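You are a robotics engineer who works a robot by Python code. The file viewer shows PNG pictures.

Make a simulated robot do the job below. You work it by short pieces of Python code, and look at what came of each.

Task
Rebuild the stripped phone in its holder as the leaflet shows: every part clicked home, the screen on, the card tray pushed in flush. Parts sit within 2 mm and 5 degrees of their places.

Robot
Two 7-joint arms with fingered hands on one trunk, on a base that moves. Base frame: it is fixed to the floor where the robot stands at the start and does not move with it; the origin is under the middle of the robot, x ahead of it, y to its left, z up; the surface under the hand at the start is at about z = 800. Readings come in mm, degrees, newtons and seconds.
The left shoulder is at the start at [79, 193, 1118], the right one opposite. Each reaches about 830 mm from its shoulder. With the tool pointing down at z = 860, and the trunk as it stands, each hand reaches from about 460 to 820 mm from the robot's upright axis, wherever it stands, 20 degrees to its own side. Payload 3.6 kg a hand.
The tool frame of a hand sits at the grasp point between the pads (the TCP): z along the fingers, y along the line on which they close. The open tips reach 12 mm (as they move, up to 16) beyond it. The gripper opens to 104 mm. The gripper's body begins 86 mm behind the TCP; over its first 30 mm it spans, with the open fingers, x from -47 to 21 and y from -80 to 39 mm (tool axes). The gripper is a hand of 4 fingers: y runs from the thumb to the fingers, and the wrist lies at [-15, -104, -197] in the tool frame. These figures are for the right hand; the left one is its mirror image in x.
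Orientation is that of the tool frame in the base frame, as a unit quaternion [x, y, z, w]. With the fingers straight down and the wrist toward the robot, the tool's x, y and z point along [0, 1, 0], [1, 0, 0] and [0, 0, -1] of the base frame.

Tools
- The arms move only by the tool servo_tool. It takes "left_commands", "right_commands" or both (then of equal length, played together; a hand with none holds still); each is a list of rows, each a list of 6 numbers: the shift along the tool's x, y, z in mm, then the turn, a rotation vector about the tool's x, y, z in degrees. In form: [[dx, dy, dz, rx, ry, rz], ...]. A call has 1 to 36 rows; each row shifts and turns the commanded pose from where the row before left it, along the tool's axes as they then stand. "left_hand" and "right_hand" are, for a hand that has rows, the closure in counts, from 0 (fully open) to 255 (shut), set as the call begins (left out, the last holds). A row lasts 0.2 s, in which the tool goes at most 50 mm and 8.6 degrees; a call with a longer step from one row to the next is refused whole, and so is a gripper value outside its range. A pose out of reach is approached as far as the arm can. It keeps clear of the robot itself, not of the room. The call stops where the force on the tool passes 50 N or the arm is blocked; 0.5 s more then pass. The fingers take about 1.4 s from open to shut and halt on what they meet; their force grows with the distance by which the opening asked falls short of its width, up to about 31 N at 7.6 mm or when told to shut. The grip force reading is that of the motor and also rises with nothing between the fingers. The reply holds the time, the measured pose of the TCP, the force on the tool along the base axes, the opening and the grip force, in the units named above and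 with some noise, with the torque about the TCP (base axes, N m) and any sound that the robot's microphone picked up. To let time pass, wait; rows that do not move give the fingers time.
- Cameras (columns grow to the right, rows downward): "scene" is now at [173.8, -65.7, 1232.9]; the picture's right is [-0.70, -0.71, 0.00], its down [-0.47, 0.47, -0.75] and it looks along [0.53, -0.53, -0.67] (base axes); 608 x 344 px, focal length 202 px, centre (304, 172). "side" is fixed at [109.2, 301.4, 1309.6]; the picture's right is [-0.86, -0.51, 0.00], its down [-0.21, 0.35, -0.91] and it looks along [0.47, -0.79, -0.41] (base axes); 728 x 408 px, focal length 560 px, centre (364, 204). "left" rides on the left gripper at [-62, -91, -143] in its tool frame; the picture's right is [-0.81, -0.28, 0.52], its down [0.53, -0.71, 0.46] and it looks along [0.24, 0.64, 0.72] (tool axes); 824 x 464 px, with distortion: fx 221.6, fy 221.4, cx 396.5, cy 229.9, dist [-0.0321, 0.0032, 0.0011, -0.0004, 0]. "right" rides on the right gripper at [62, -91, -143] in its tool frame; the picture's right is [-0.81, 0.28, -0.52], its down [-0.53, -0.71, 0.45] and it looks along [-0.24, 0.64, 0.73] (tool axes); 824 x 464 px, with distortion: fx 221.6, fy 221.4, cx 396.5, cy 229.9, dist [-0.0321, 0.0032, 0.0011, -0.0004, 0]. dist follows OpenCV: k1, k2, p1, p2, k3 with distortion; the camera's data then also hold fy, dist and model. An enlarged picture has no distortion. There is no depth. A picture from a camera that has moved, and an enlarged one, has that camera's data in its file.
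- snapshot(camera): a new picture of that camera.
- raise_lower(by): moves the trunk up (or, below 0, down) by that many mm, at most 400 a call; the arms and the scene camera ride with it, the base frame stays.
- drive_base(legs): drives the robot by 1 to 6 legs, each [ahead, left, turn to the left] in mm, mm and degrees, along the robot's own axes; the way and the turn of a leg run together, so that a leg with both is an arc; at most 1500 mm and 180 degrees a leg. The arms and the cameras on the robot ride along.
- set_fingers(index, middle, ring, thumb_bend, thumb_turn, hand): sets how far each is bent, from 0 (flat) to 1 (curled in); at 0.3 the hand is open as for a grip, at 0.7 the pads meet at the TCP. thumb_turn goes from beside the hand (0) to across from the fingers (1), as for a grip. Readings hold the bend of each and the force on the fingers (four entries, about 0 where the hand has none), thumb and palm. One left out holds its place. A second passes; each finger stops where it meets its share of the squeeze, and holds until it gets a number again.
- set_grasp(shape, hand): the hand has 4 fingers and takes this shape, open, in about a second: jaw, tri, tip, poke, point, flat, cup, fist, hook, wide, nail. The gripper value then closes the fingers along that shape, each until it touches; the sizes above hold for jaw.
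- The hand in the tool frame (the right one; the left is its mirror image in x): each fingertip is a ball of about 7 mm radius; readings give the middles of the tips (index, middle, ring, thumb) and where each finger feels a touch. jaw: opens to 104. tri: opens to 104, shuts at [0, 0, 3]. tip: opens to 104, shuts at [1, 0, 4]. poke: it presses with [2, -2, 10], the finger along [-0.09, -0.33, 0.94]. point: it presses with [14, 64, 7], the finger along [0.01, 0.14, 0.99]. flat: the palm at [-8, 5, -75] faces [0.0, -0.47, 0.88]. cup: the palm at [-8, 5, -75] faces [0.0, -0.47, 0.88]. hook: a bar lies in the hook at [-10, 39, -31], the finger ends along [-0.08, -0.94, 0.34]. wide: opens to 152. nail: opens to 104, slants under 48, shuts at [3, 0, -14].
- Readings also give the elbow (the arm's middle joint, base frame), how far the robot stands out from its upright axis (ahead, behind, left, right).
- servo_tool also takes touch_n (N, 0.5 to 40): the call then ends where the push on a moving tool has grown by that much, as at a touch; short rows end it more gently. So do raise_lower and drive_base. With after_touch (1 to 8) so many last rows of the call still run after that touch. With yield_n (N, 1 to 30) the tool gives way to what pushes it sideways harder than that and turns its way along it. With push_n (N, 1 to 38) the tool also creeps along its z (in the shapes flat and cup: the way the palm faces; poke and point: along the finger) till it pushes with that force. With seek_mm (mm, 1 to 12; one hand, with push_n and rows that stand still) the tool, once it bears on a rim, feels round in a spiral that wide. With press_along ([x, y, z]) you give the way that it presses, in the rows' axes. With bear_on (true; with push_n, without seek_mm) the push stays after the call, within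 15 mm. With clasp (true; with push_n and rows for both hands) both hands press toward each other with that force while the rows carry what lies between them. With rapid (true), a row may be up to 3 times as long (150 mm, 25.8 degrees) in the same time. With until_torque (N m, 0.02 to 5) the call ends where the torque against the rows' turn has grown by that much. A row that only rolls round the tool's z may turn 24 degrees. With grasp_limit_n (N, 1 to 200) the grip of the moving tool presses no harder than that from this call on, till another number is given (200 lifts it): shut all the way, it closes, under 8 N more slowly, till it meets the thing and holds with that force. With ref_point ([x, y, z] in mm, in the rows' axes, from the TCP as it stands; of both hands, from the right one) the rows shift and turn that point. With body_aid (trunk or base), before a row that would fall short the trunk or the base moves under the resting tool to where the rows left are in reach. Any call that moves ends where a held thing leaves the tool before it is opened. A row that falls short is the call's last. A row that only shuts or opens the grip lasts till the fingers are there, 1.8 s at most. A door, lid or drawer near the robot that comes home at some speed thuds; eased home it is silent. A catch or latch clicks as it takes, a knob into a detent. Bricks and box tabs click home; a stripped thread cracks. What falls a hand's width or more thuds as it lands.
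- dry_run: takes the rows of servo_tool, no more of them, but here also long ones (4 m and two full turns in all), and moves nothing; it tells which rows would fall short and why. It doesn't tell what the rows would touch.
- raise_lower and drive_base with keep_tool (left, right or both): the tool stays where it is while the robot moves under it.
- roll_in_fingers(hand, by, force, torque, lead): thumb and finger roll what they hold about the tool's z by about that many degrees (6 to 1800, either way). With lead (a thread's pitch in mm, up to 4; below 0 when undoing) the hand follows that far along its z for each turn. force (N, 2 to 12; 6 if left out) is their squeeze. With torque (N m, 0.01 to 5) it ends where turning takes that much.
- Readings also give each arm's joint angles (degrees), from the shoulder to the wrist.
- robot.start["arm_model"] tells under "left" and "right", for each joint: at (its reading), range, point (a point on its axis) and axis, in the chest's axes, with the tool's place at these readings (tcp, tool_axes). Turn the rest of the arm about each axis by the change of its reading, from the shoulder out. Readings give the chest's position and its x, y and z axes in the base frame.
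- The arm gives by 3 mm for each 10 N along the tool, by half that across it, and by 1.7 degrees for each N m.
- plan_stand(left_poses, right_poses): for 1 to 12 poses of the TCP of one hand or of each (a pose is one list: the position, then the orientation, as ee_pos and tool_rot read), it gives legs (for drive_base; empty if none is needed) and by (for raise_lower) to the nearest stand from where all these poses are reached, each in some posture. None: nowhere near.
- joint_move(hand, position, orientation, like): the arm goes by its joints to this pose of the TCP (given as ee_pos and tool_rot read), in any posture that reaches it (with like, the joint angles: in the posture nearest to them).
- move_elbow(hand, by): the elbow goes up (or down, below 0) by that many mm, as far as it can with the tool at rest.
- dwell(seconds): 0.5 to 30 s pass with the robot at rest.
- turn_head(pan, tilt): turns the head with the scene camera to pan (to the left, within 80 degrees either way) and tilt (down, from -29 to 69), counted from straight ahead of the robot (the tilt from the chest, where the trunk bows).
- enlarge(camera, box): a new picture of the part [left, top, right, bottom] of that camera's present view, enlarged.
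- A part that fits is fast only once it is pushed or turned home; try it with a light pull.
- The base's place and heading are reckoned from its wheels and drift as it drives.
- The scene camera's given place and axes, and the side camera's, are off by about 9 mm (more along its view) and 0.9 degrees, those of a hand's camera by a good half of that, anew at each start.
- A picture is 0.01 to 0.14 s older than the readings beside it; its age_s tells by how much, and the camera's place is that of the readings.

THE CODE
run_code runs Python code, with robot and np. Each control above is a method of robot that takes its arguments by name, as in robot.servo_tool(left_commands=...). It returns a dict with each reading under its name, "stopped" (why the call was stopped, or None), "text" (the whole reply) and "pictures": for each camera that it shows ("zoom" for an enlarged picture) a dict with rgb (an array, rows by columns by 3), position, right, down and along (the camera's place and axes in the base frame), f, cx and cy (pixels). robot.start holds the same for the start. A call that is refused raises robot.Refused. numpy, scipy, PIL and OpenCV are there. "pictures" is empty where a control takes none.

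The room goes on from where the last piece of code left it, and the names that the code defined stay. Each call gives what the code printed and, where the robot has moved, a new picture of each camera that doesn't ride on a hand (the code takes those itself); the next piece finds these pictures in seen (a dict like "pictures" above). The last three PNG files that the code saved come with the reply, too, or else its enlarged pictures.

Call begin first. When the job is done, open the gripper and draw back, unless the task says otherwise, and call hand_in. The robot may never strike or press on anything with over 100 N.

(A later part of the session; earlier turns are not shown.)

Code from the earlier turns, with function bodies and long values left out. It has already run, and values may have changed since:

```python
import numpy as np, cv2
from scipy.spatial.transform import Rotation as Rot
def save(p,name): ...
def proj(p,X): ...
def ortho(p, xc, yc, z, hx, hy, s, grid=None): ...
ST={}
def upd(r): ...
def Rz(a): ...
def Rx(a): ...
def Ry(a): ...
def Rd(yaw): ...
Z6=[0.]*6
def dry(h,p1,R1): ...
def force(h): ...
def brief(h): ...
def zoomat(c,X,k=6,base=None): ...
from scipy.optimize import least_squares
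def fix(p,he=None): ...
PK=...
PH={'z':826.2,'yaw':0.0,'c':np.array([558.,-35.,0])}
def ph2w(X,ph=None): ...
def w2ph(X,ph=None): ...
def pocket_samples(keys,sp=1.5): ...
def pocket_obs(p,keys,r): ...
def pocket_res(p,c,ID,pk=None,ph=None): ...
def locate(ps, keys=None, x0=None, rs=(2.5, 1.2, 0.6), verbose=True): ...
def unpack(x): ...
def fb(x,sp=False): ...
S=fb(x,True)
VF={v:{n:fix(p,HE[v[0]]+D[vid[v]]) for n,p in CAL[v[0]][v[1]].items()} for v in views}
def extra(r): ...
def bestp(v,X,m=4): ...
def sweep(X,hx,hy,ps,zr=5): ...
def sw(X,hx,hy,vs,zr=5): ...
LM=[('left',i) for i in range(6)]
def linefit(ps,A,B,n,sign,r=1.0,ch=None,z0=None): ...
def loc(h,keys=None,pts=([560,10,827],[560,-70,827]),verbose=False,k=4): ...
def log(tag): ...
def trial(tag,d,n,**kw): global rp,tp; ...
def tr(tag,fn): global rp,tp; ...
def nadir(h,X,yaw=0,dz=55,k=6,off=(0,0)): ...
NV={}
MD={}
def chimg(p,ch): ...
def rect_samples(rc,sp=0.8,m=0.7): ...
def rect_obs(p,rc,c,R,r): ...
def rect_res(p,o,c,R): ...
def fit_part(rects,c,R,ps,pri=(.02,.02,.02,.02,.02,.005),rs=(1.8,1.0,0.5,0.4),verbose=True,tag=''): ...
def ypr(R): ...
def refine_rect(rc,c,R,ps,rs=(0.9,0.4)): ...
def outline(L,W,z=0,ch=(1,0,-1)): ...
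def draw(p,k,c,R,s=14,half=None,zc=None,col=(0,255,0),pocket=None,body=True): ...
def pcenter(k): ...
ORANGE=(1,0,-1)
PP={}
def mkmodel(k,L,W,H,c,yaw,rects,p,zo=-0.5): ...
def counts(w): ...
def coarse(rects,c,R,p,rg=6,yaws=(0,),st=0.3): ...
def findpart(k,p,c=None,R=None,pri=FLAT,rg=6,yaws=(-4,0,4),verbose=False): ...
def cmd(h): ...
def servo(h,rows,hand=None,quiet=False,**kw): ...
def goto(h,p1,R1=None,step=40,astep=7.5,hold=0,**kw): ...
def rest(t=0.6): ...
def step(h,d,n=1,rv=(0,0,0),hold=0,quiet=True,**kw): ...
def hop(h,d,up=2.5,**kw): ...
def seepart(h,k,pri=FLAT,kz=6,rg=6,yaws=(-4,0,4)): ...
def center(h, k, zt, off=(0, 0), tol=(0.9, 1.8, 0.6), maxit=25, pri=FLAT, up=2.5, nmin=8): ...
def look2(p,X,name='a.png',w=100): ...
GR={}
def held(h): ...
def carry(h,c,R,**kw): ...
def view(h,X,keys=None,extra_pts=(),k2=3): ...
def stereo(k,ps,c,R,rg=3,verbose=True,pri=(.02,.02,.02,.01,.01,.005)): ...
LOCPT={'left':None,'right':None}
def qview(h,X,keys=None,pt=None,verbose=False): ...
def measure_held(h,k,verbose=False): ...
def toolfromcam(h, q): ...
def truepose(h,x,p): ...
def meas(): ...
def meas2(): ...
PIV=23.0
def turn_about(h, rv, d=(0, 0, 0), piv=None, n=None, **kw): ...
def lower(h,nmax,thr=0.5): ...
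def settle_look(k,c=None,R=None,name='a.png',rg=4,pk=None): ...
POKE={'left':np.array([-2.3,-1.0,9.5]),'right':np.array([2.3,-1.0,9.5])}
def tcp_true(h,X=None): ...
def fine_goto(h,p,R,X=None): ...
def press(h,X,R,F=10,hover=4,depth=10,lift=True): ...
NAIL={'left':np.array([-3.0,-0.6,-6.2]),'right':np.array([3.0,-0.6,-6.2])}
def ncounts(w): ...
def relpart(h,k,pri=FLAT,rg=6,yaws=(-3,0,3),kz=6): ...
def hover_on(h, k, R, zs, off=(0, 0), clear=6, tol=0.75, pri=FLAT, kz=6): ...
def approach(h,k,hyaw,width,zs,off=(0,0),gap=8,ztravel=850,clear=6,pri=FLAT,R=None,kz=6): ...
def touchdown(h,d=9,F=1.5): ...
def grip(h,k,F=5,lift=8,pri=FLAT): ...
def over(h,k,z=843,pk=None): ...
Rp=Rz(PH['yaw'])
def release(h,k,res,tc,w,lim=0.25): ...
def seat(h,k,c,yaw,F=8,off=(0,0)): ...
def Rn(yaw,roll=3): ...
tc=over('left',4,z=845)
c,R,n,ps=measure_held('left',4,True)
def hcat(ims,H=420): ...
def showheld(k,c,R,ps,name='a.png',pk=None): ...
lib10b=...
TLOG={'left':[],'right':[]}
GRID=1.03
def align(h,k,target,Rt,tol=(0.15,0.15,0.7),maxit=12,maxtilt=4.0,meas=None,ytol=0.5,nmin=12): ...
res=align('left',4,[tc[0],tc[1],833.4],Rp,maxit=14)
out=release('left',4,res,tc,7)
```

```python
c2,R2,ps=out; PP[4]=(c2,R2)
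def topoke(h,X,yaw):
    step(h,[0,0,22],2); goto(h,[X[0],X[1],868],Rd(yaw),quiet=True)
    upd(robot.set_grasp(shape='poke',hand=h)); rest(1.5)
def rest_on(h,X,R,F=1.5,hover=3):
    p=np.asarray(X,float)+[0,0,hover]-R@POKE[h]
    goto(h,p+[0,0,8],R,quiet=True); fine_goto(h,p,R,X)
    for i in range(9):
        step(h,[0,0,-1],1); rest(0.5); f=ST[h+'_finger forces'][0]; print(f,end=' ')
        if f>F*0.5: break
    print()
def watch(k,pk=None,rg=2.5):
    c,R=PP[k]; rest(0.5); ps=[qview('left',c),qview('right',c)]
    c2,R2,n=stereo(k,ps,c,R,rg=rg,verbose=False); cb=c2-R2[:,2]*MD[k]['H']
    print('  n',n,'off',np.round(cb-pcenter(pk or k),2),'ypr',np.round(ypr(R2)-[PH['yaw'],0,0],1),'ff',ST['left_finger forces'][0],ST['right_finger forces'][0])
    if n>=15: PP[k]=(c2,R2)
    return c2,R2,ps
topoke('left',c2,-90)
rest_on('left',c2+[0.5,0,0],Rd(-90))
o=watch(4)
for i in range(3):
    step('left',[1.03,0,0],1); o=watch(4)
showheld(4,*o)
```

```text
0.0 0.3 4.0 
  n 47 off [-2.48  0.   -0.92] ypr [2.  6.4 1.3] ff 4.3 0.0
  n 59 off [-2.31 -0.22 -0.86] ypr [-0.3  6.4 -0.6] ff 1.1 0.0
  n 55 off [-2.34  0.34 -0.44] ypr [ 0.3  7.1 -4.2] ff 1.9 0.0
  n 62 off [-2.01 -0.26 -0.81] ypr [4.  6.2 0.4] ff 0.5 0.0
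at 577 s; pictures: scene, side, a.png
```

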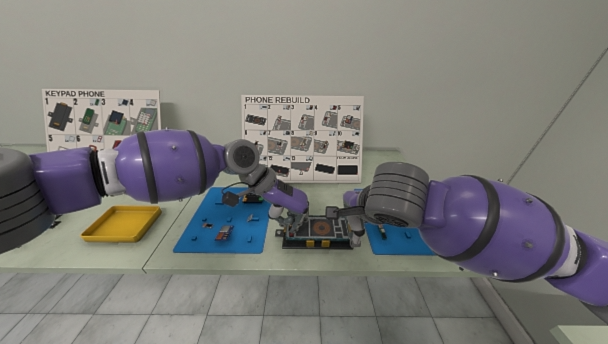

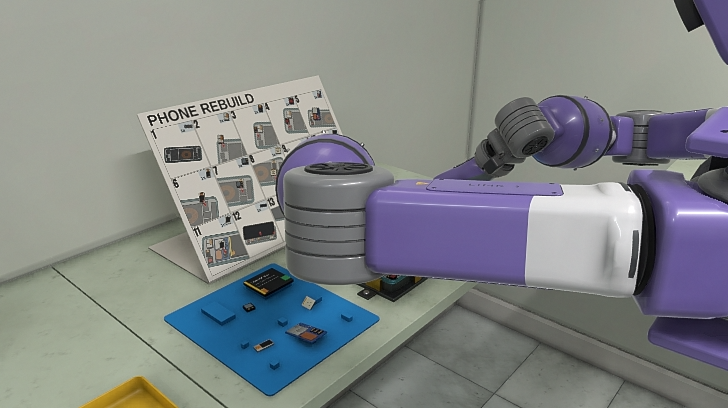

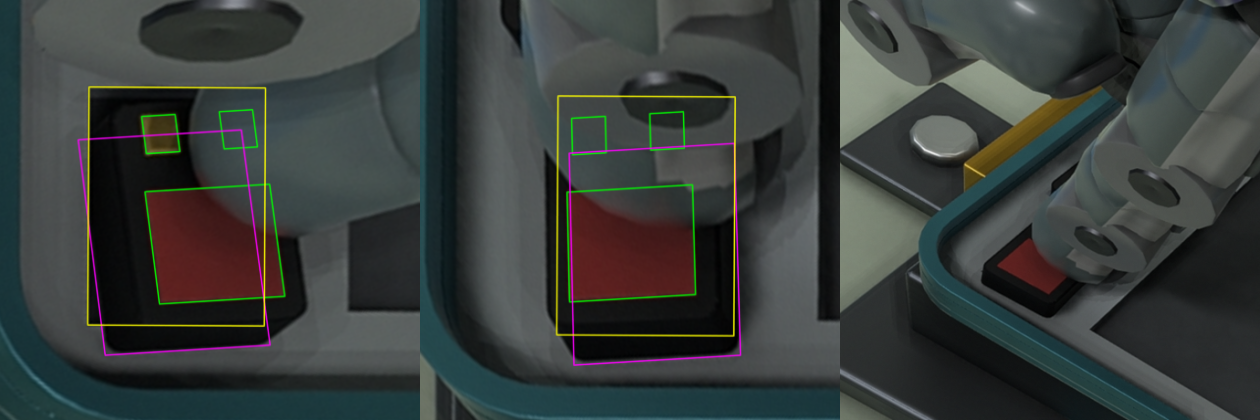

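```python
BALL={'left':np.array([-3.0,0.2,2.7]),'right':np.array([3.0,0.2,2.7])}
def pad_on(h,X,R,F=1.5,hover=3):
    p=np.asarray(X,float)+[0,0,hover+6.6]-R@BALL[h]
    goto(h,p+[0,0,12],R,quiet=True); fine_goto(h,p,R,X)
    for i in range(9):
        step(h,[0,0,-1],1); rest(0.5); f=ST[h+'_finger forces']; print(f[0],f[4],end='; ')
        if f[0]>F*0.5 or f[4]>0.6: break
    print()
step('left',[0,0,15],2)
o=watch(4); c2=o[0]
Rl=Rd(-90)@Rx(-27)
print(dry('left',c2+[0,0,25],Rl))
pad_on('left',c2+[-1,0.8,0],Rl)
o=watch(4)
for i in range(3):
    step('left',[1.03,0,0],1); o=watch(4)
showheld(4,*o)
```

```text
n 105 off [-2.   -0.26 -0.88] ypr [ 3.7  6.3 -0.1] ff 0.0 0.1
every row is in reach
left fingertips at the last pose, as now bent (base frame): [[464.0, -407.0, 854.0], [480.0, -382.0, 896.0], [497.0, -379.0, 902.0], [465.0, -383.0, 891.0]]
0.0 0.0; 0.4 0.1; 0.6 0.0; 1.4 0.1; 
  n 34 off [-2.3  -0.16 -1.  ] ypr [ 2.5  8.2 -0.9] ff 1.3 0.0
  n 32 off [-2.18 -0.12 -1.06] ypr [ 2.6  8.4 -0.9] ff 2.2 0.0
  n 30 off [-2.15 -0.2  -1.02] ypr [ 2.2  8.1 -1.4] ff 2.3 0.0
  n 40 off [-1.88 -0.36 -1.06] ypr [ 2.4  8.2 -1. ] ff 1.8 0.0
at 589 s; pictures: scene, side, a.png
```

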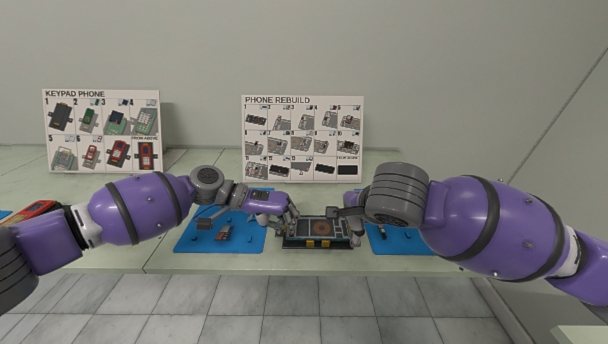

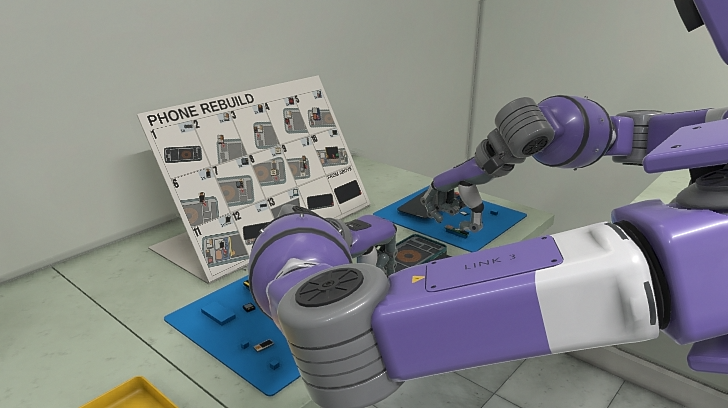

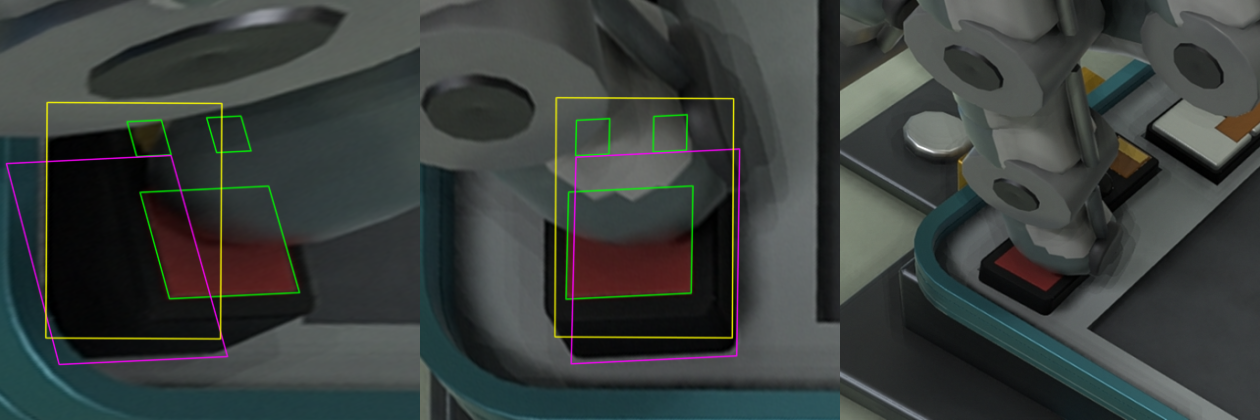

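```python
ims=[]
for i in range(4):
    step('left',[1.03,0,0],1); o=watch(4); ims.append(o[2][1]['rgb'][80:380,262:562]); print(o[2][0]['true'][0],force('left'))
    if o[0][0]-pcenter(4)[0]>-0.3: break
save(hcat(ims,330),'a.png')
```

```text
n 48 off [-1.75 -0.1  -0.93] ypr [ 3.   7.3 -0.9] ff 1.1 0.0
[539.718  31.478 837.288] [-0.677 -0.736  0.9  ]
  n 49 off [-1.58 -0.01 -1.02] ypr [ 1.9  6.9 -1.1] ff 1.9 0.0
[541.166  29.616 836.765] [ 0.164 -0.885  1.8  ]
  n 49 off [-1.67  0.05 -1.03] ypr [ 1.6  7.7 -1.1] ff 4.0 0.0
[541.957  29.746 836.796] [-0.936 -0.987  2.3  ]
  n 47 off [-0.53  1.23 -3.51] ypr [2.9 9.9 1.4] ff 4.6 0.0
[543.249  31.699 836.108] [-0.021 -4.275  2.2  ]
at 594 s; pictures: scene, side, a.png
```

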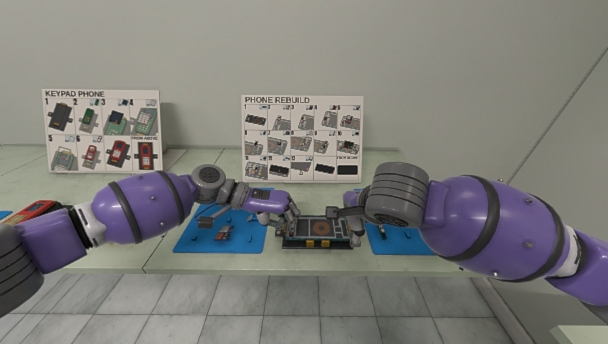

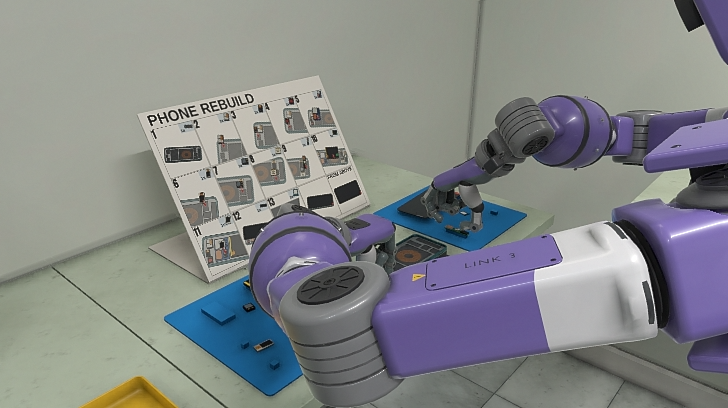

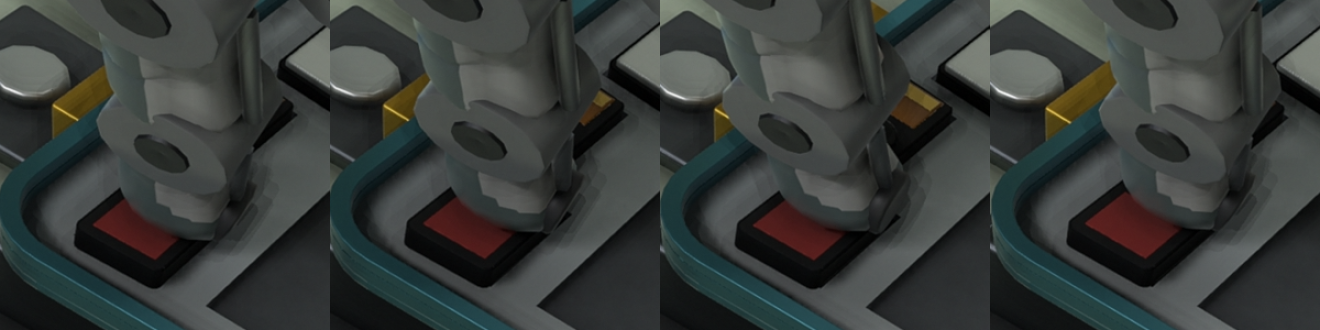

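```python
step('left',[0,0,18],2)
PP[4]=(np.array([534.5,28.7,830.2]),Rz(2)@Ry(6))
goto('left',[545,35,862],Rd(-90),quiet=True)
o=watch(4); showheld(4,*o)
# lattice analysis of logged true poses
T=TLOG['left']; print(len(T))
for t,p,R in T: print(t,np.round(p,2),np.round(np.degrees(Rot.from_matrix(R@Rd(-90).T).as_rotvec()),2))
```

```text
n 103 off [-1.62  0.29 -0.93] ypr [-0.2  6.2 -0.4] ff 0.1 0.0
10
551.6 [540.03  27.3  826.29] [-1.59  2.74  3.32]
552.5 [542.01  26.96 826.27] [-2.62  2.74  4.3 ]
553.6 [540.56  26.92 827.19] [-2.63  2.74  4.28]
554.8 [541.05  25.86 825.76] [-3.04  4.73  4.32]
555.7 [540.63  26.79 825.72] [-2.99  5.76  4.34]
556.8 [540.92  27.03 825.63] [-2.92  5.    1.51]
557.9 [540.88  27.52 825.91] [-3.64  4.99  1.45]
559.0 [541.82  26.11 825.88] [-3.62  4.97  1.46]
560.1 [540.51  27.44 825.77] [-1.33  4.3   1.57]
561.2 [540.84  26.84 825.46] [-2.41  6.33  1.54]
at 597 s; pictures: scene, side, a.png
```

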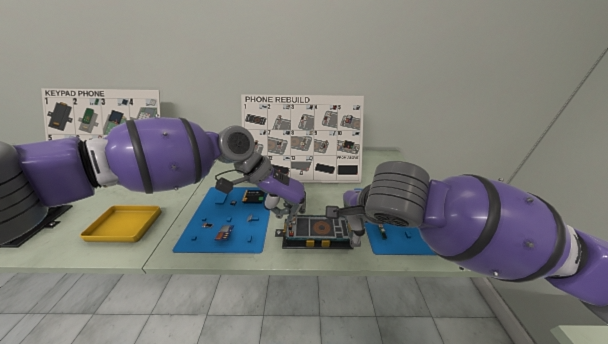

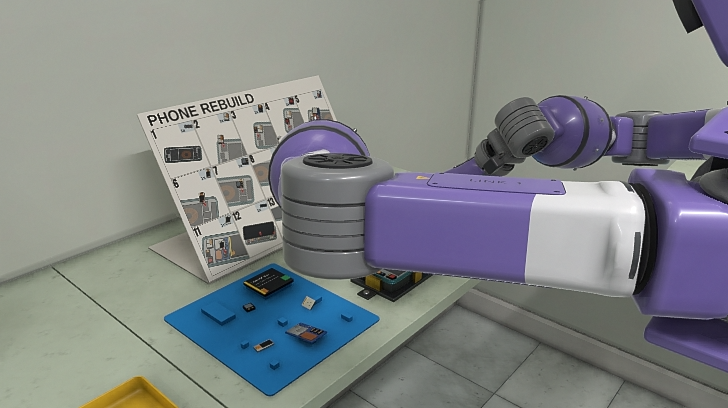

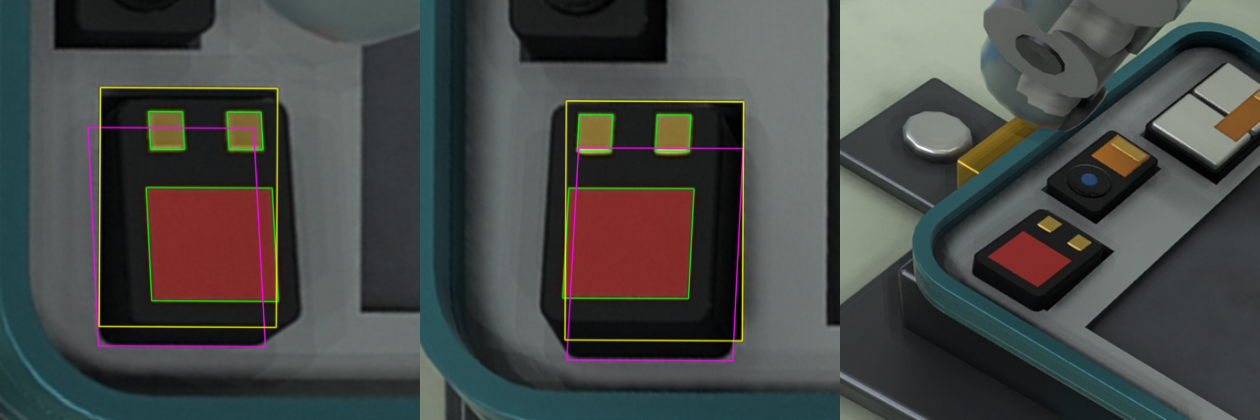

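```python
Rl=Rd(-90)@Rx(-25)
pad_on('left',[522.5,29.5,831.3],Rl,F=3)
o=watch(4); ims=[o[2][1]['rgb'][80:380,262:562]]
for i in range(6):
    step('left',[1.03,0,0],1); o=watch(4); ims.append(o[2][1]['rgb'][80:380,262:562]); print(o[2][0]['true'][0],force('left'))
    if abs(ypr(o[1])[1])<2.5 and o[0][0]-pcenter(4)[0]>-0.4: break
save(hcat(ims[-5:],300),'a.png')
```

```text
0.0 0.0; 0.1 0.0; 0.1 0.0; 0.3 0.0; 2.2 0.0; 
  n 35 off [-2.36 -0.22  0.34] ypr [0.1 6.9 0.2] ff 2.3 0.0
  n 34 off [-2.3  -0.17  0.26] ypr [0.2 7.  0.4] ff 1.1 0.0
[526.042  32.511 839.044] [0.787 0.146 0.7  ]
  n 7 off [-2.95 -1.06  0.3 ] ypr [ 2.3  6.9 -0.9] ff 0.4 0.0
[527.341  31.259 838.864] [0.393 0.073 0.3  ]
  n 30 off [-0.78 -0.68 -0.38] ypr [-0.2 -0.2  0.4] ff 0.2 0.0
[528.333  30.286 838.381] [ 0.393  0.073 -0.4  ]
  n 24 off [-1.7  -1.37  1.09] ypr [-0.3 -1.  -1.1] ff 0.2 0.0
[529.48   30.91  837.854] [-0.178 -0.135  0.1  ]
  n 27 off [-1.87 -1.51  1.41] ypr [-0.4 -1.2 -1.5] ff 0.0 0.0
[526.543  38.571 844.372] [ 0.08   0.117 -0.3  ]
  n 27 off [-1.46 -1.37  1.2 ] ypr [-0.4 -1.6 -1.3] ff 0.1 0.0
[531.492  30.621 837.708] [-0.259 -0.251 -0.5  ]
at 611 s; pictures: scene, side, a.png
```

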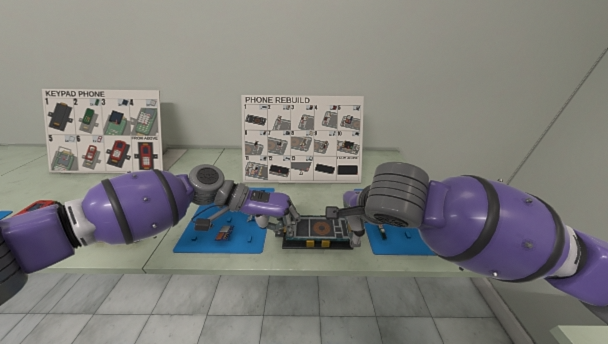

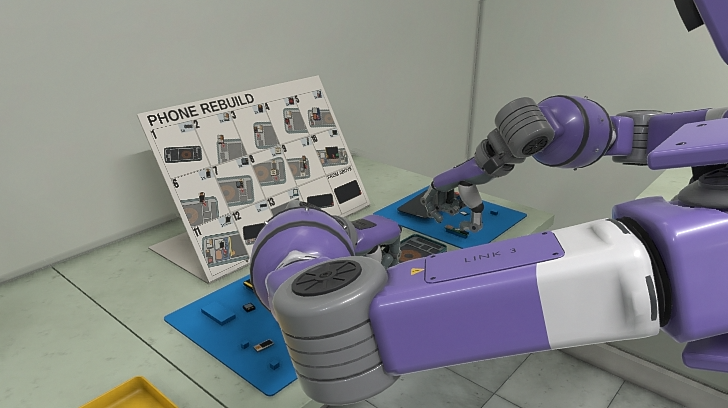

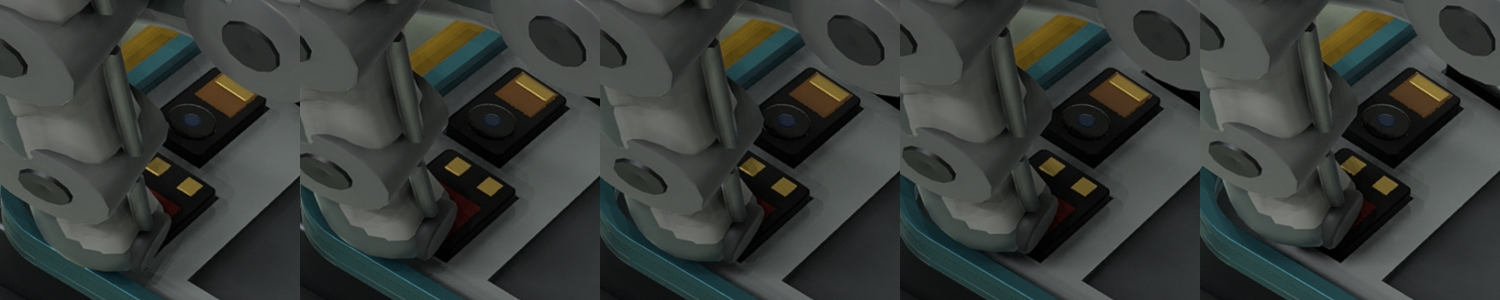

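```python
step('left',[0,0,18],2)
goto('left',[545,35,862],Rd(-90),quiet=True)
PP[4]=(pcenter(4)+[0,0,2.6],Rp)
o=watch(4); showheld(4,*o)
c2=o[0]
if np.abs((c2-pcenter(4))[:2]).max()<0.45 and np.abs(ypr(o[1])[1:]).max()<2:
    POKE['left']=np.array([-2.8,1.2,9.5])
    press('left',c2,Rd(-90)@Rx(-10),F=8,depth=12)
    goto('left',[545,35,862],Rd(-90),quiet=True)
    o=watch(4); showheld(4,*o)
```

```text
n 108 off [ 0.3  -0.15 -1.78] ypr [-0.4 -0.7 -0.4] ff 0.0 0.0
left t=619.3 p=[539.9  31.5 840.3] yaw=-90.1 z=[ 0.002 -0.174 -0.985] F=[ 1.6 -1.2  3.1] w=0.2 g=0.0 ff=[2.4, 0.1, 0.0, 0.1, 0.0, 0.0] stop=stopped in row 17 (left hand): the force on the tool changed by as much as  heard: snap | 
    left t=619.8 p=[538.2  32.1 840.2] yaw=-90.1 z=[ 0.002 -0.174 -0.985] F=[ 0.6 -0.3 -0.9] w=0.2 g=0.1 ff=[0.6, 0.1, 0.0, 0.1, 0.1, 0.0] stop=None 
  n 108 off [ 0.04 -0.03 -1.72] ypr [-0.3 -0.7 -0.4] ff 0.1 0.0
at 622 s; pictures: scene, side, a.png
```

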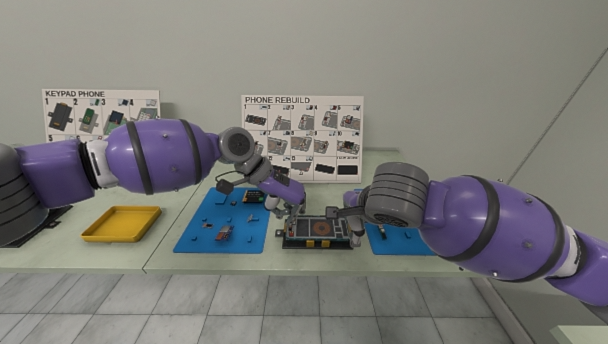

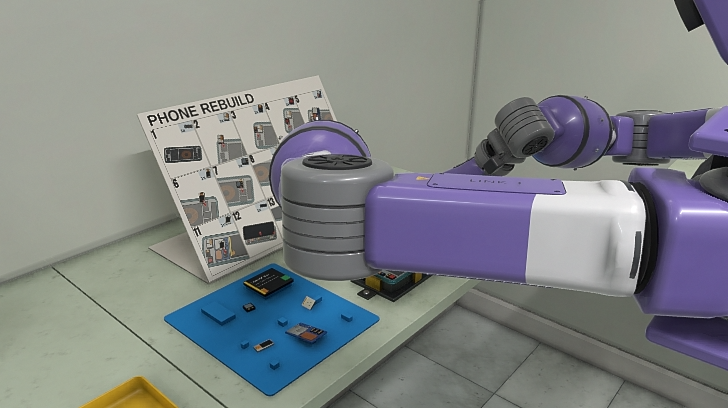

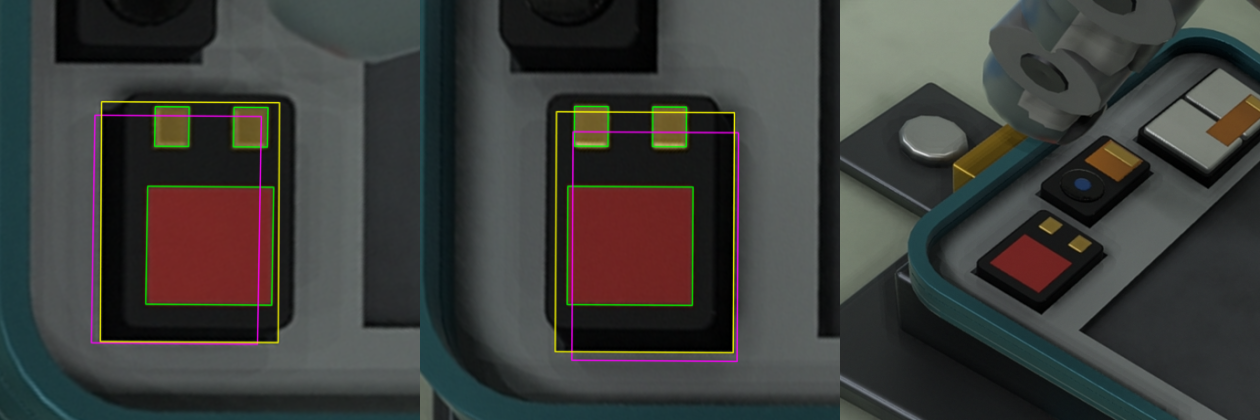

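```python
FREE=[k for k in PK if k not in(2,3,4)]
def orthoP(p,c,R,hx,hy,s,grid=None,z=0):
    q=dict(p); q['position']=R.T@(p['position']-c)
    for k in('right','down','along'): q[k]=R.T@p[k]
    return ortho(q,0,0,z,hx,hy,s,grid)
PS5=[VF[v]['board'] for v in LM]
c=np.array([552.5,204,811.0]); R=Ry(11)
save(np.hstack([orthoP(PS5[i],c,R,33,20,10,5) for i in(0,2,4)]),'a.png')
```

```text
at 622 s; pictures: a.png
```

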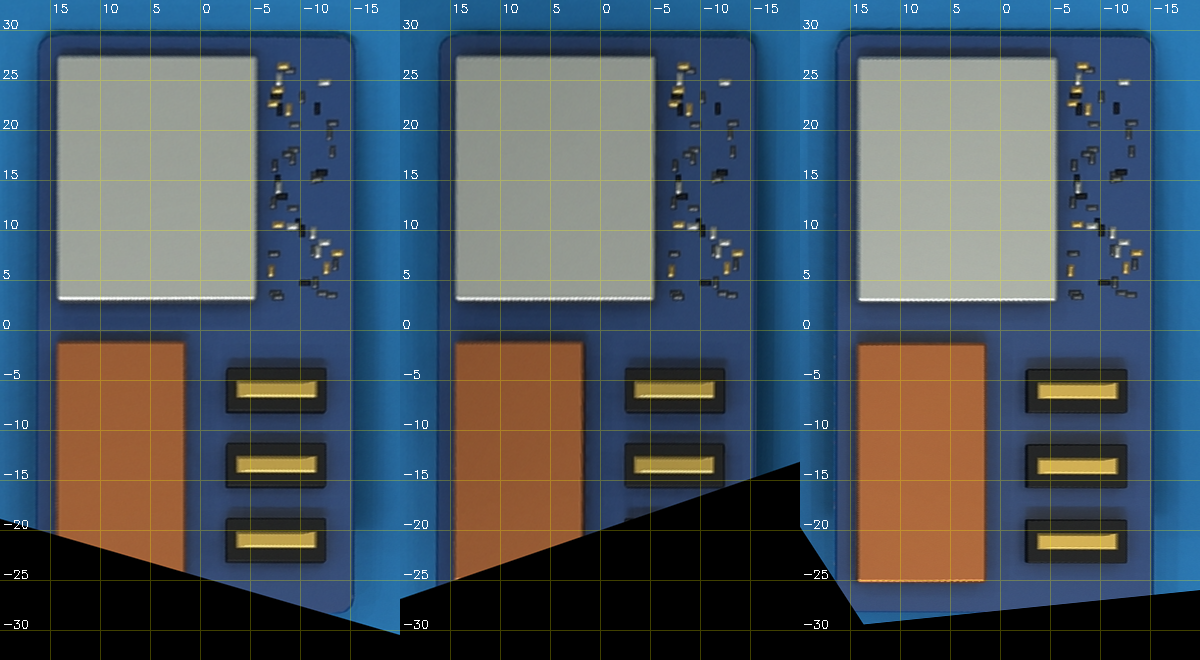

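```python
def fit_model(rects,c,R,ps,rs=(1.0,0.5,0.4),fixpose=False):
    rects=[dict(r,r=list(r['r']),z=r.get('z',0)) for r in rects]; c=np.array(c,float)
    for r in rs:
        O=[[(p,rect_obs(p,rc,c,R,r)) for p in ps] for rc in rects]
        def f(x):
            R2=Rot.from_rotvec(np.radians(x[:3])).as_matrix()@R; out=[x[:3]*(100 if fixpose else 0.01),x[3:]*0.02]
            for i,oo in enumerate(O):
                d=x[3+5*i:8+5*i]
                for p,(dd,P,Nn,E) in oo:
                    if len(E)==0: continue
                    P2=P+np.abs(Nn)*d[E][:,None]+[0,0,d[4]]
                    out.append(rect_res(p,(dd,P2,Nn,E),c,R2))
            return np.concatenate(out)
        s=least_squares(f,np.zeros(3+5*len(rects)),loss='cauchy',f_scale=max(0.06,r/5)); x=s.x
        R=Rot.from_rotvec(np.radians(x[:3])).as_matrix()@R
        for i,rc in enumerate(rects):
            d=x[3+5*i:8+5*i]; rc['r']=[round(float(a),2) for a in np.array(rc['r'])+d[:4]]; rc['z']=round(float(rc['z']+d[4]),2)
    print('med',np.median(np.abs(s.fun)),'ypr',ypr(R))
    for rc in rects: print('  ',rc['r'],rc['z'])
    return rects,R
def recentre(rects,c,R,i0,zref):
    o=rects[i0]['r']; dx,dy=(o[0]+o[1])/2,(o[2]+o[3])/2; out=[]
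    for rc in rects: out.append(dict(rc,r=[round(a,2) for a in np.array(rc['r'])-[dx,dx,dy,dy]],z=round(rc['z']-zref,2)))
    return out,c+R@[dx,dy,zref]
NV[5]=None
rects=[{'r':[-25,-1.2,1.6,14.3],'ch':ORANGE},{'r':[3,27.4,-5.6,14.3],'ch':(1,.8,.3)},
       {'r':[-6.8,-5.1,-11.6,-3.7],'ch':(1,.8,0)},{'r':[-14.3,-12.6,-11.6,-3.7],'ch':(1,.8,0)},{'r':[-21.8,-20.1,-11.6,-3.7],'ch':(1,.8,0)},
       {'r':[-28.2,29.7,-15.5,16.3],'z':-1.5,'ch':(.2,-1,-1),'m':2,'thr':4}]
ps5=PS5+[VF[v]['p4'] for v in LM]
rects,R=fit_model(rects,c,R,ps5)
r5,c5=recentre(rects,c,R,5,rects[0]['z']); print(c5,[(r['r'],r['z']) for r in r5])
MD[5]={'L':58,'W':32,'H':3.2,'rects':r5[:5],'outline':r5[5]}; PP[5]=(c5,R)
ims=[]
for p in(VF['right',7]['full'],):
    pass
ims=[draw(PS5[3],5,c5,R,s=8),S[1]['rgb'][40:240,280:580]]
save(hcat(ims,500),'a.png')
```

```text
med 0.029828327390236886 ypr [-0.152 11.474  0.266]
   [-25.26, -1.4, 1.5, 14.35] 1.0
   [2.74, 27.05, -5.47, 14.33] 1.13
   [-6.99, -5.38, -11.48, -3.57] 1.48
   [-14.48, -12.92, -11.45, -3.57] 1.56
   [-21.96, -20.47, -11.39, -3.55] 1.55
   [-28.37, 30.35, -15.72, 16.45] -0.84
[553.67  204.357 811.785] [([np.float64(-26.25), np.float64(-2.39), np.float64(1.14), np.float64(13.98)], 0.0), ([np.float64(1.75), np.float64(26.06), np.float64(-5.83), np.float64(13.96)], 0.13), ([np.float64(-7.98), np.float64(-6.37), np.float64(-11.84), np.float64(-3.93)], 0.48), ([np.float64(-15.47), np.float64(-13.91), np.float64(-11.81), np.float64(-3.93)], 0.56), ([np.float64(-22.95), np.float64(-21.46), np.float64(-11.76), np.float64(-3.91)], 0.55), ([np.float64(-29.36), np.float64(29.36), np.float64(-16.08), np.float64(16.08)], -1.84)]
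Traceback (most recent call last):
  File "code85", line 37, in <module>
    ims=[draw(PS5[3],5,c5,R,s=8),S[1]['rgb'][40:240,280:580]]
                                 ~~~~^^^^^^^
IndexError: Index dimension must be <= 2
at 622 s; pictures: none, as the robot has not moved
```

```python
step('left',[0,0,20],2)
goto('right',[560,-200,910],Rd(0),quiet=True)
upd(robot.set_grasp(shape='nail',hand='left'))
pa=nadir('left',c5,yaw=0,dz=55,k=3.6,off=(36,0))
ca,Ra,n=findpart(5,pa,c5,R,pri=(.01,.01,.05,.05,.05,.005),verbose=True)
save(orthoP(pa,ca,Ra,33,20,14,2,z=-1.84),'a.png')
pb=nadir('left',c5,yaw=20,dz=45,k=4,off=(-20,-170)); save(pb,'b.png')
```

```text
part5 fit c [553.44 204.75 810.7 ] ypr [-0.09 12.21 -2.01] n [130] inl 121 med 0.023
at 630 s; pictures: scene, side, a.png, b.png
```

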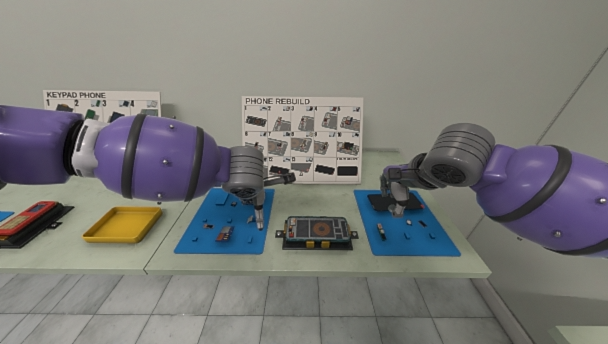

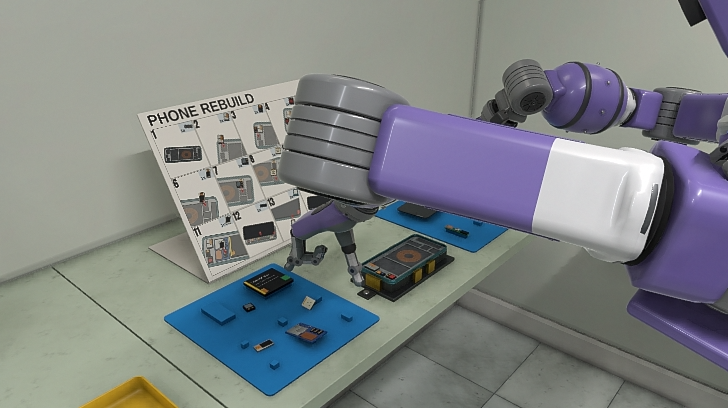

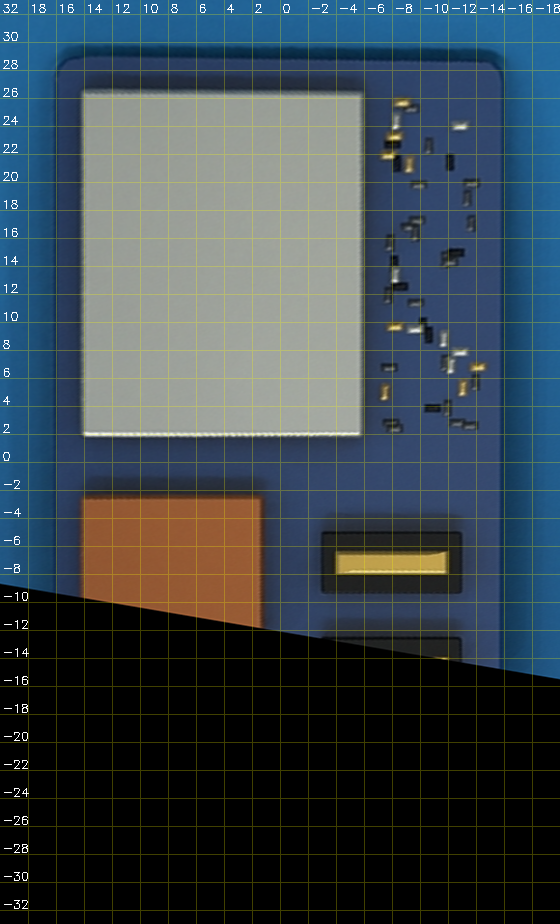

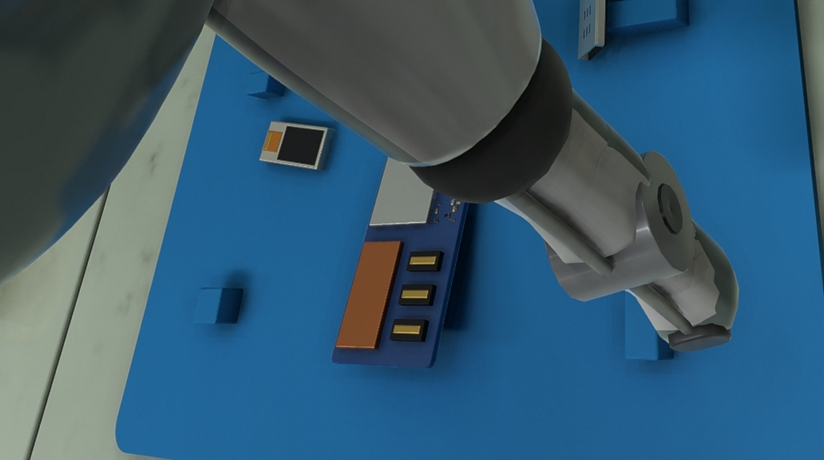

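```python
for rc in MD[5]['rects']: rc['r'][0]+=0.32; rc['r'][1]+=0.32
c5=PP[5][0]-PP[5][1][:,0]*0.32; R5=PP[5][1]; PP[5]=(c5,R5); MD[5]['H']=3.3
ZFREE=(.01,.01,.01,100,100,.005)
def hover3(h,k,off,tol=(0.7,0.9,0.55),maxit=7,kz=4,pri=ZFREE,pt=None):
    pt=NAIL[h] if pt is None else pt
    for it in range(maxit):
        c2,R2,n,tp,tR,p=relpart(h,k,pri,kz=kz,yaws=(0,))
        if n<15: print('LOST',n); return None
        e=c2+R2@np.array(off,float)-(tp+tR@pt); ep=R2.T@e; print(f' {it}:n{n} e{np.round(ep,2)} cz{c2[2]:.1f} ff{ST[h+"_finger forces"][0]},{ST[h+"_finger forces"][4]}',end=';')
        if (np.abs(ep)<tol).all(): print(' ok'); return c2,R2,p
        step(h,e if np.abs(e).max()>0.6 else e*1.5,2)
    print('?'); return c2,R2,p
Rg=R5@Rn(-90,1.5)
step('left',[0,0,15],1)
goto('left',c5+[0,0,60],Rg,hand=ncounts(36),quiet=True)
goto('left',c5+R5@[0,0,10]-Rg@NAIL['left'],Rg,quiet=True)
res=hover3('left',5,[0,0,6],tol=(1,1,1))
res=hover3('left',5,[0,0,-3.5])
look2(res[2],res[0]); print(brief('left'),ST['left_fingertips'])
```

```text
0:n183 e[-1.78  0.27 -5.15] cz812.1 ff0.0,0.1; 1:n165 e[ 1.07 -0.85  0.21] cz811.3 ff0.0,0.1; 2:n172 e[-0.06  0.42  0.95] cz812.1 ff0.0,0.1; ok
 0:n173 e[-0.04  0.31 -8.59] cz812.0 ff0.0,0.1; 1:n162 e[-0.31  0.43 -0.07] cz812.9 ff0.1,0.0; ok
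left t=640.0 p=[555.8 203.3 802.3] yaw=-89.9 z=[-0.196 -0.016 -0.98 ] F=[ 0.4 -0.2 -0.5] w=35.3 g=0.0 ff=[0.1, 0.1, 0.0, 0.0, 0.0, 0.1] stop=None [[-2.3, 25.1, -13.8], [8.8, -3.8, -47.8], [24.4, -7.2, -54.1], [-1.1, -24.5, -14.2]]
at 640 s; pictures: scene, side, a.png
```

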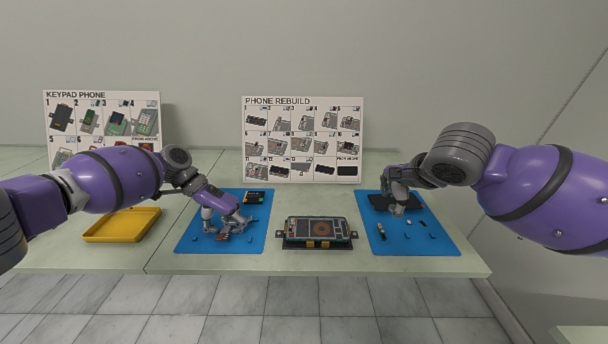

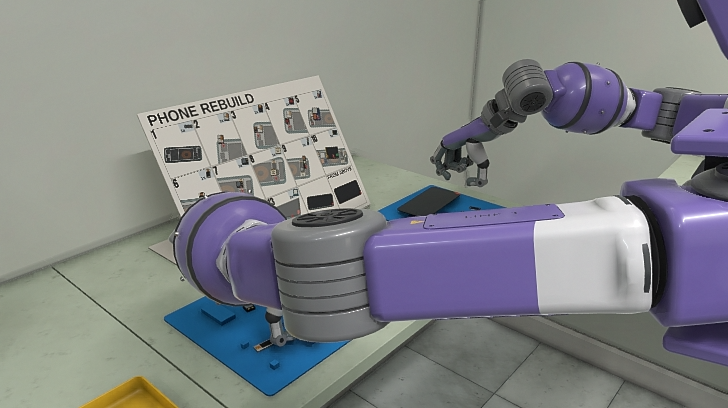

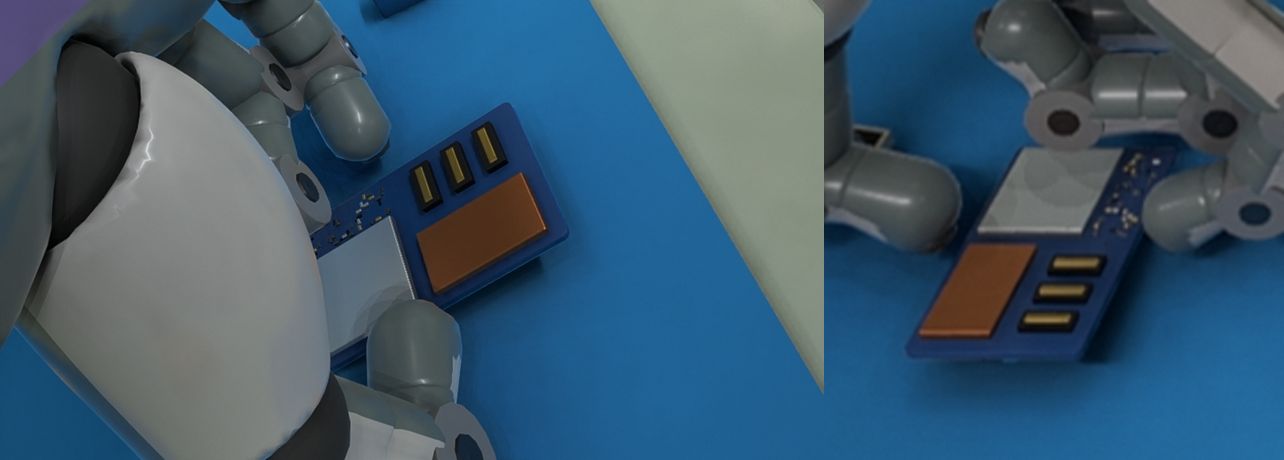

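```python
c2,R2,n,tp,tR,p=relpart('left',5,ZFREE,kz=4,yaws=(0,)); GR['left']=(tR.T@(c2-tp),tR.T@R2); print(GR['left'][0])
servo('left',[Z6]*6,hand=255,grasp_limit_n=6,quiet=True); rest(); print(brief('left'),ST['left_fingertips'])
ALL=(.01,.01,.01,.005,.005,.005)
def inhand(h,k,kz=4,pri=ALL,rg=3):
    rest(0.5); p=fix(zoomat(h,held(h)[0],kz)); tp,tR=toolfromcam(h,p); c,R=tp+tR@GR[h][0],tR@GR[h][1]
    c3,R3,n=findpart(k,p,c,R,rg=rg,pri=pri); print('  in hand',n,np.round(tR.T@(c3-tp),2),'ypr',np.round(ypr(R3),1),brief(h))
    if n>=15: GR[h]=(tR.T@(c3-tp),tR.T@R3)
    return p,c3
p,c3=inhand('left',5)
if ST['left_width']>22:
    step('left',[0,0,8],4); p,c3=inhand('left',5)
look2(p,c3)
```

```text
[-3.292 -0.909 -9.597]
left t=642.8 p=[555.8 203.5 802.9] yaw=-89.9 z=[-0.196 -0.016 -0.98 ] F=[0.6 0.6 1.7] w=25.4 g=6.6 ff=[6.2, 0.0, 0.1, 0.0, 6.4, 0.0] stop=None [[-1.9, 19.8, -13.6], [9.4, -2.4, -58.2], [25.4, -5.2, -64.7], [-2.0, -22.1, -14.7]]
  in hand 158 [-3.25 -0.63 -8.89] ypr [-0.9 10.8 -0.1] left t=643.3 p=[555.8 203.5 802.9] yaw=-89.9 z=[-0.196 -0.016 -0.98 ] F=[-0.2  0.7  1.9] w=25.4 g=6.1 ff=[6.1, 0.1, 0.1, 0.0, 6.5, 0.1] stop=None
  in hand 159 [-3.25 -0.67 -8.47] ypr [-0.7  9.1 -0.5] left t=644.9 p=[554.4 204.4 811.8] yaw=-89.9 z=[-0.196 -0.016 -0.98 ] F=[-0.5  0.4  0. ] w=25.2 g=5.7 ff=[5.6, 0.0, 0.0, 0.1, 5.7, 0.0] stop=None
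at 645 s; pictures: scene, side, a.png
```

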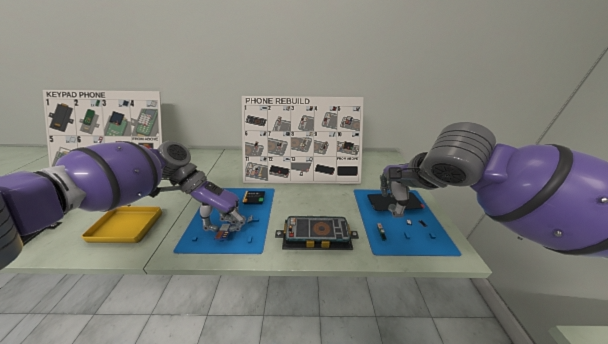

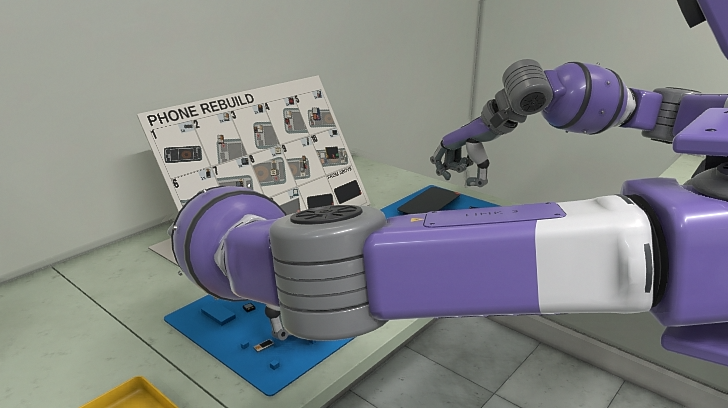

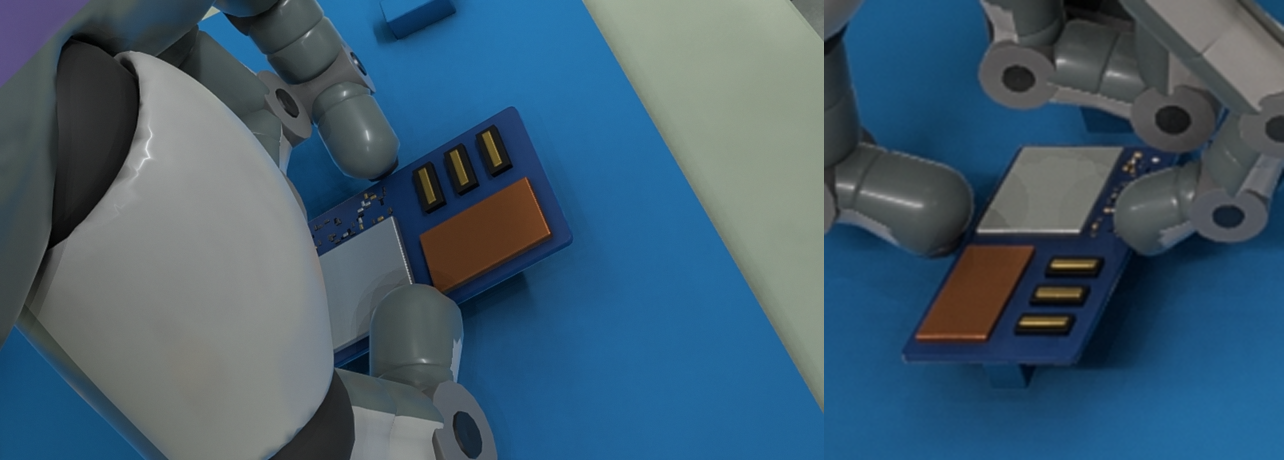

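```python
rest(3); p,c3=inhand('left',5)
step('left',[0,0,4],1); step('left',[0,0,-4],1); p,c3=inhand('left',5)
z=fix(zoomat('left',c3+[0,-16,-2],6)); 
sc=fix(zoomat('scene',c3,6)); u,v=proj(sc,c3).astype(int)
save(hcat([z['rgb'][80:380,262:562],cv2.resize(sc['rgb'][v-45:v+45,u-70:u+70],None,fx=5,fy=5,interpolation=cv2.INTER_CUBIC)],450),'a.png')
```

```text
in hand 160 [-3.26 -0.67 -8.49] ypr [-0.7  9.1 -0.5] left t=648.4 p=[554.5 204.3 811.7] yaw=-89.9 z=[-0.196 -0.016 -0.98 ] F=[ 0.2 -0.5  0.5] w=25.2 g=5.9 ff=[5.7, 0.0, 0.0, 0.0, 5.7, 0.1] stop=None
  in hand 160 [-3.25 -0.66 -8.43] ypr [-0.7  8.9 -0.5] left t=650.1 p=[554.4 203.4 811.9] yaw=-89.9 z=[-0.196 -0.016 -0.98 ] F=[-0.1 -0.8  0. ] w=25.2 g=6.0 ff=[5.7, 0.1, 0.0, 0.1, 5.7, 0.0] stop=None
at 650 s; pictures: scene, side, a.png
```

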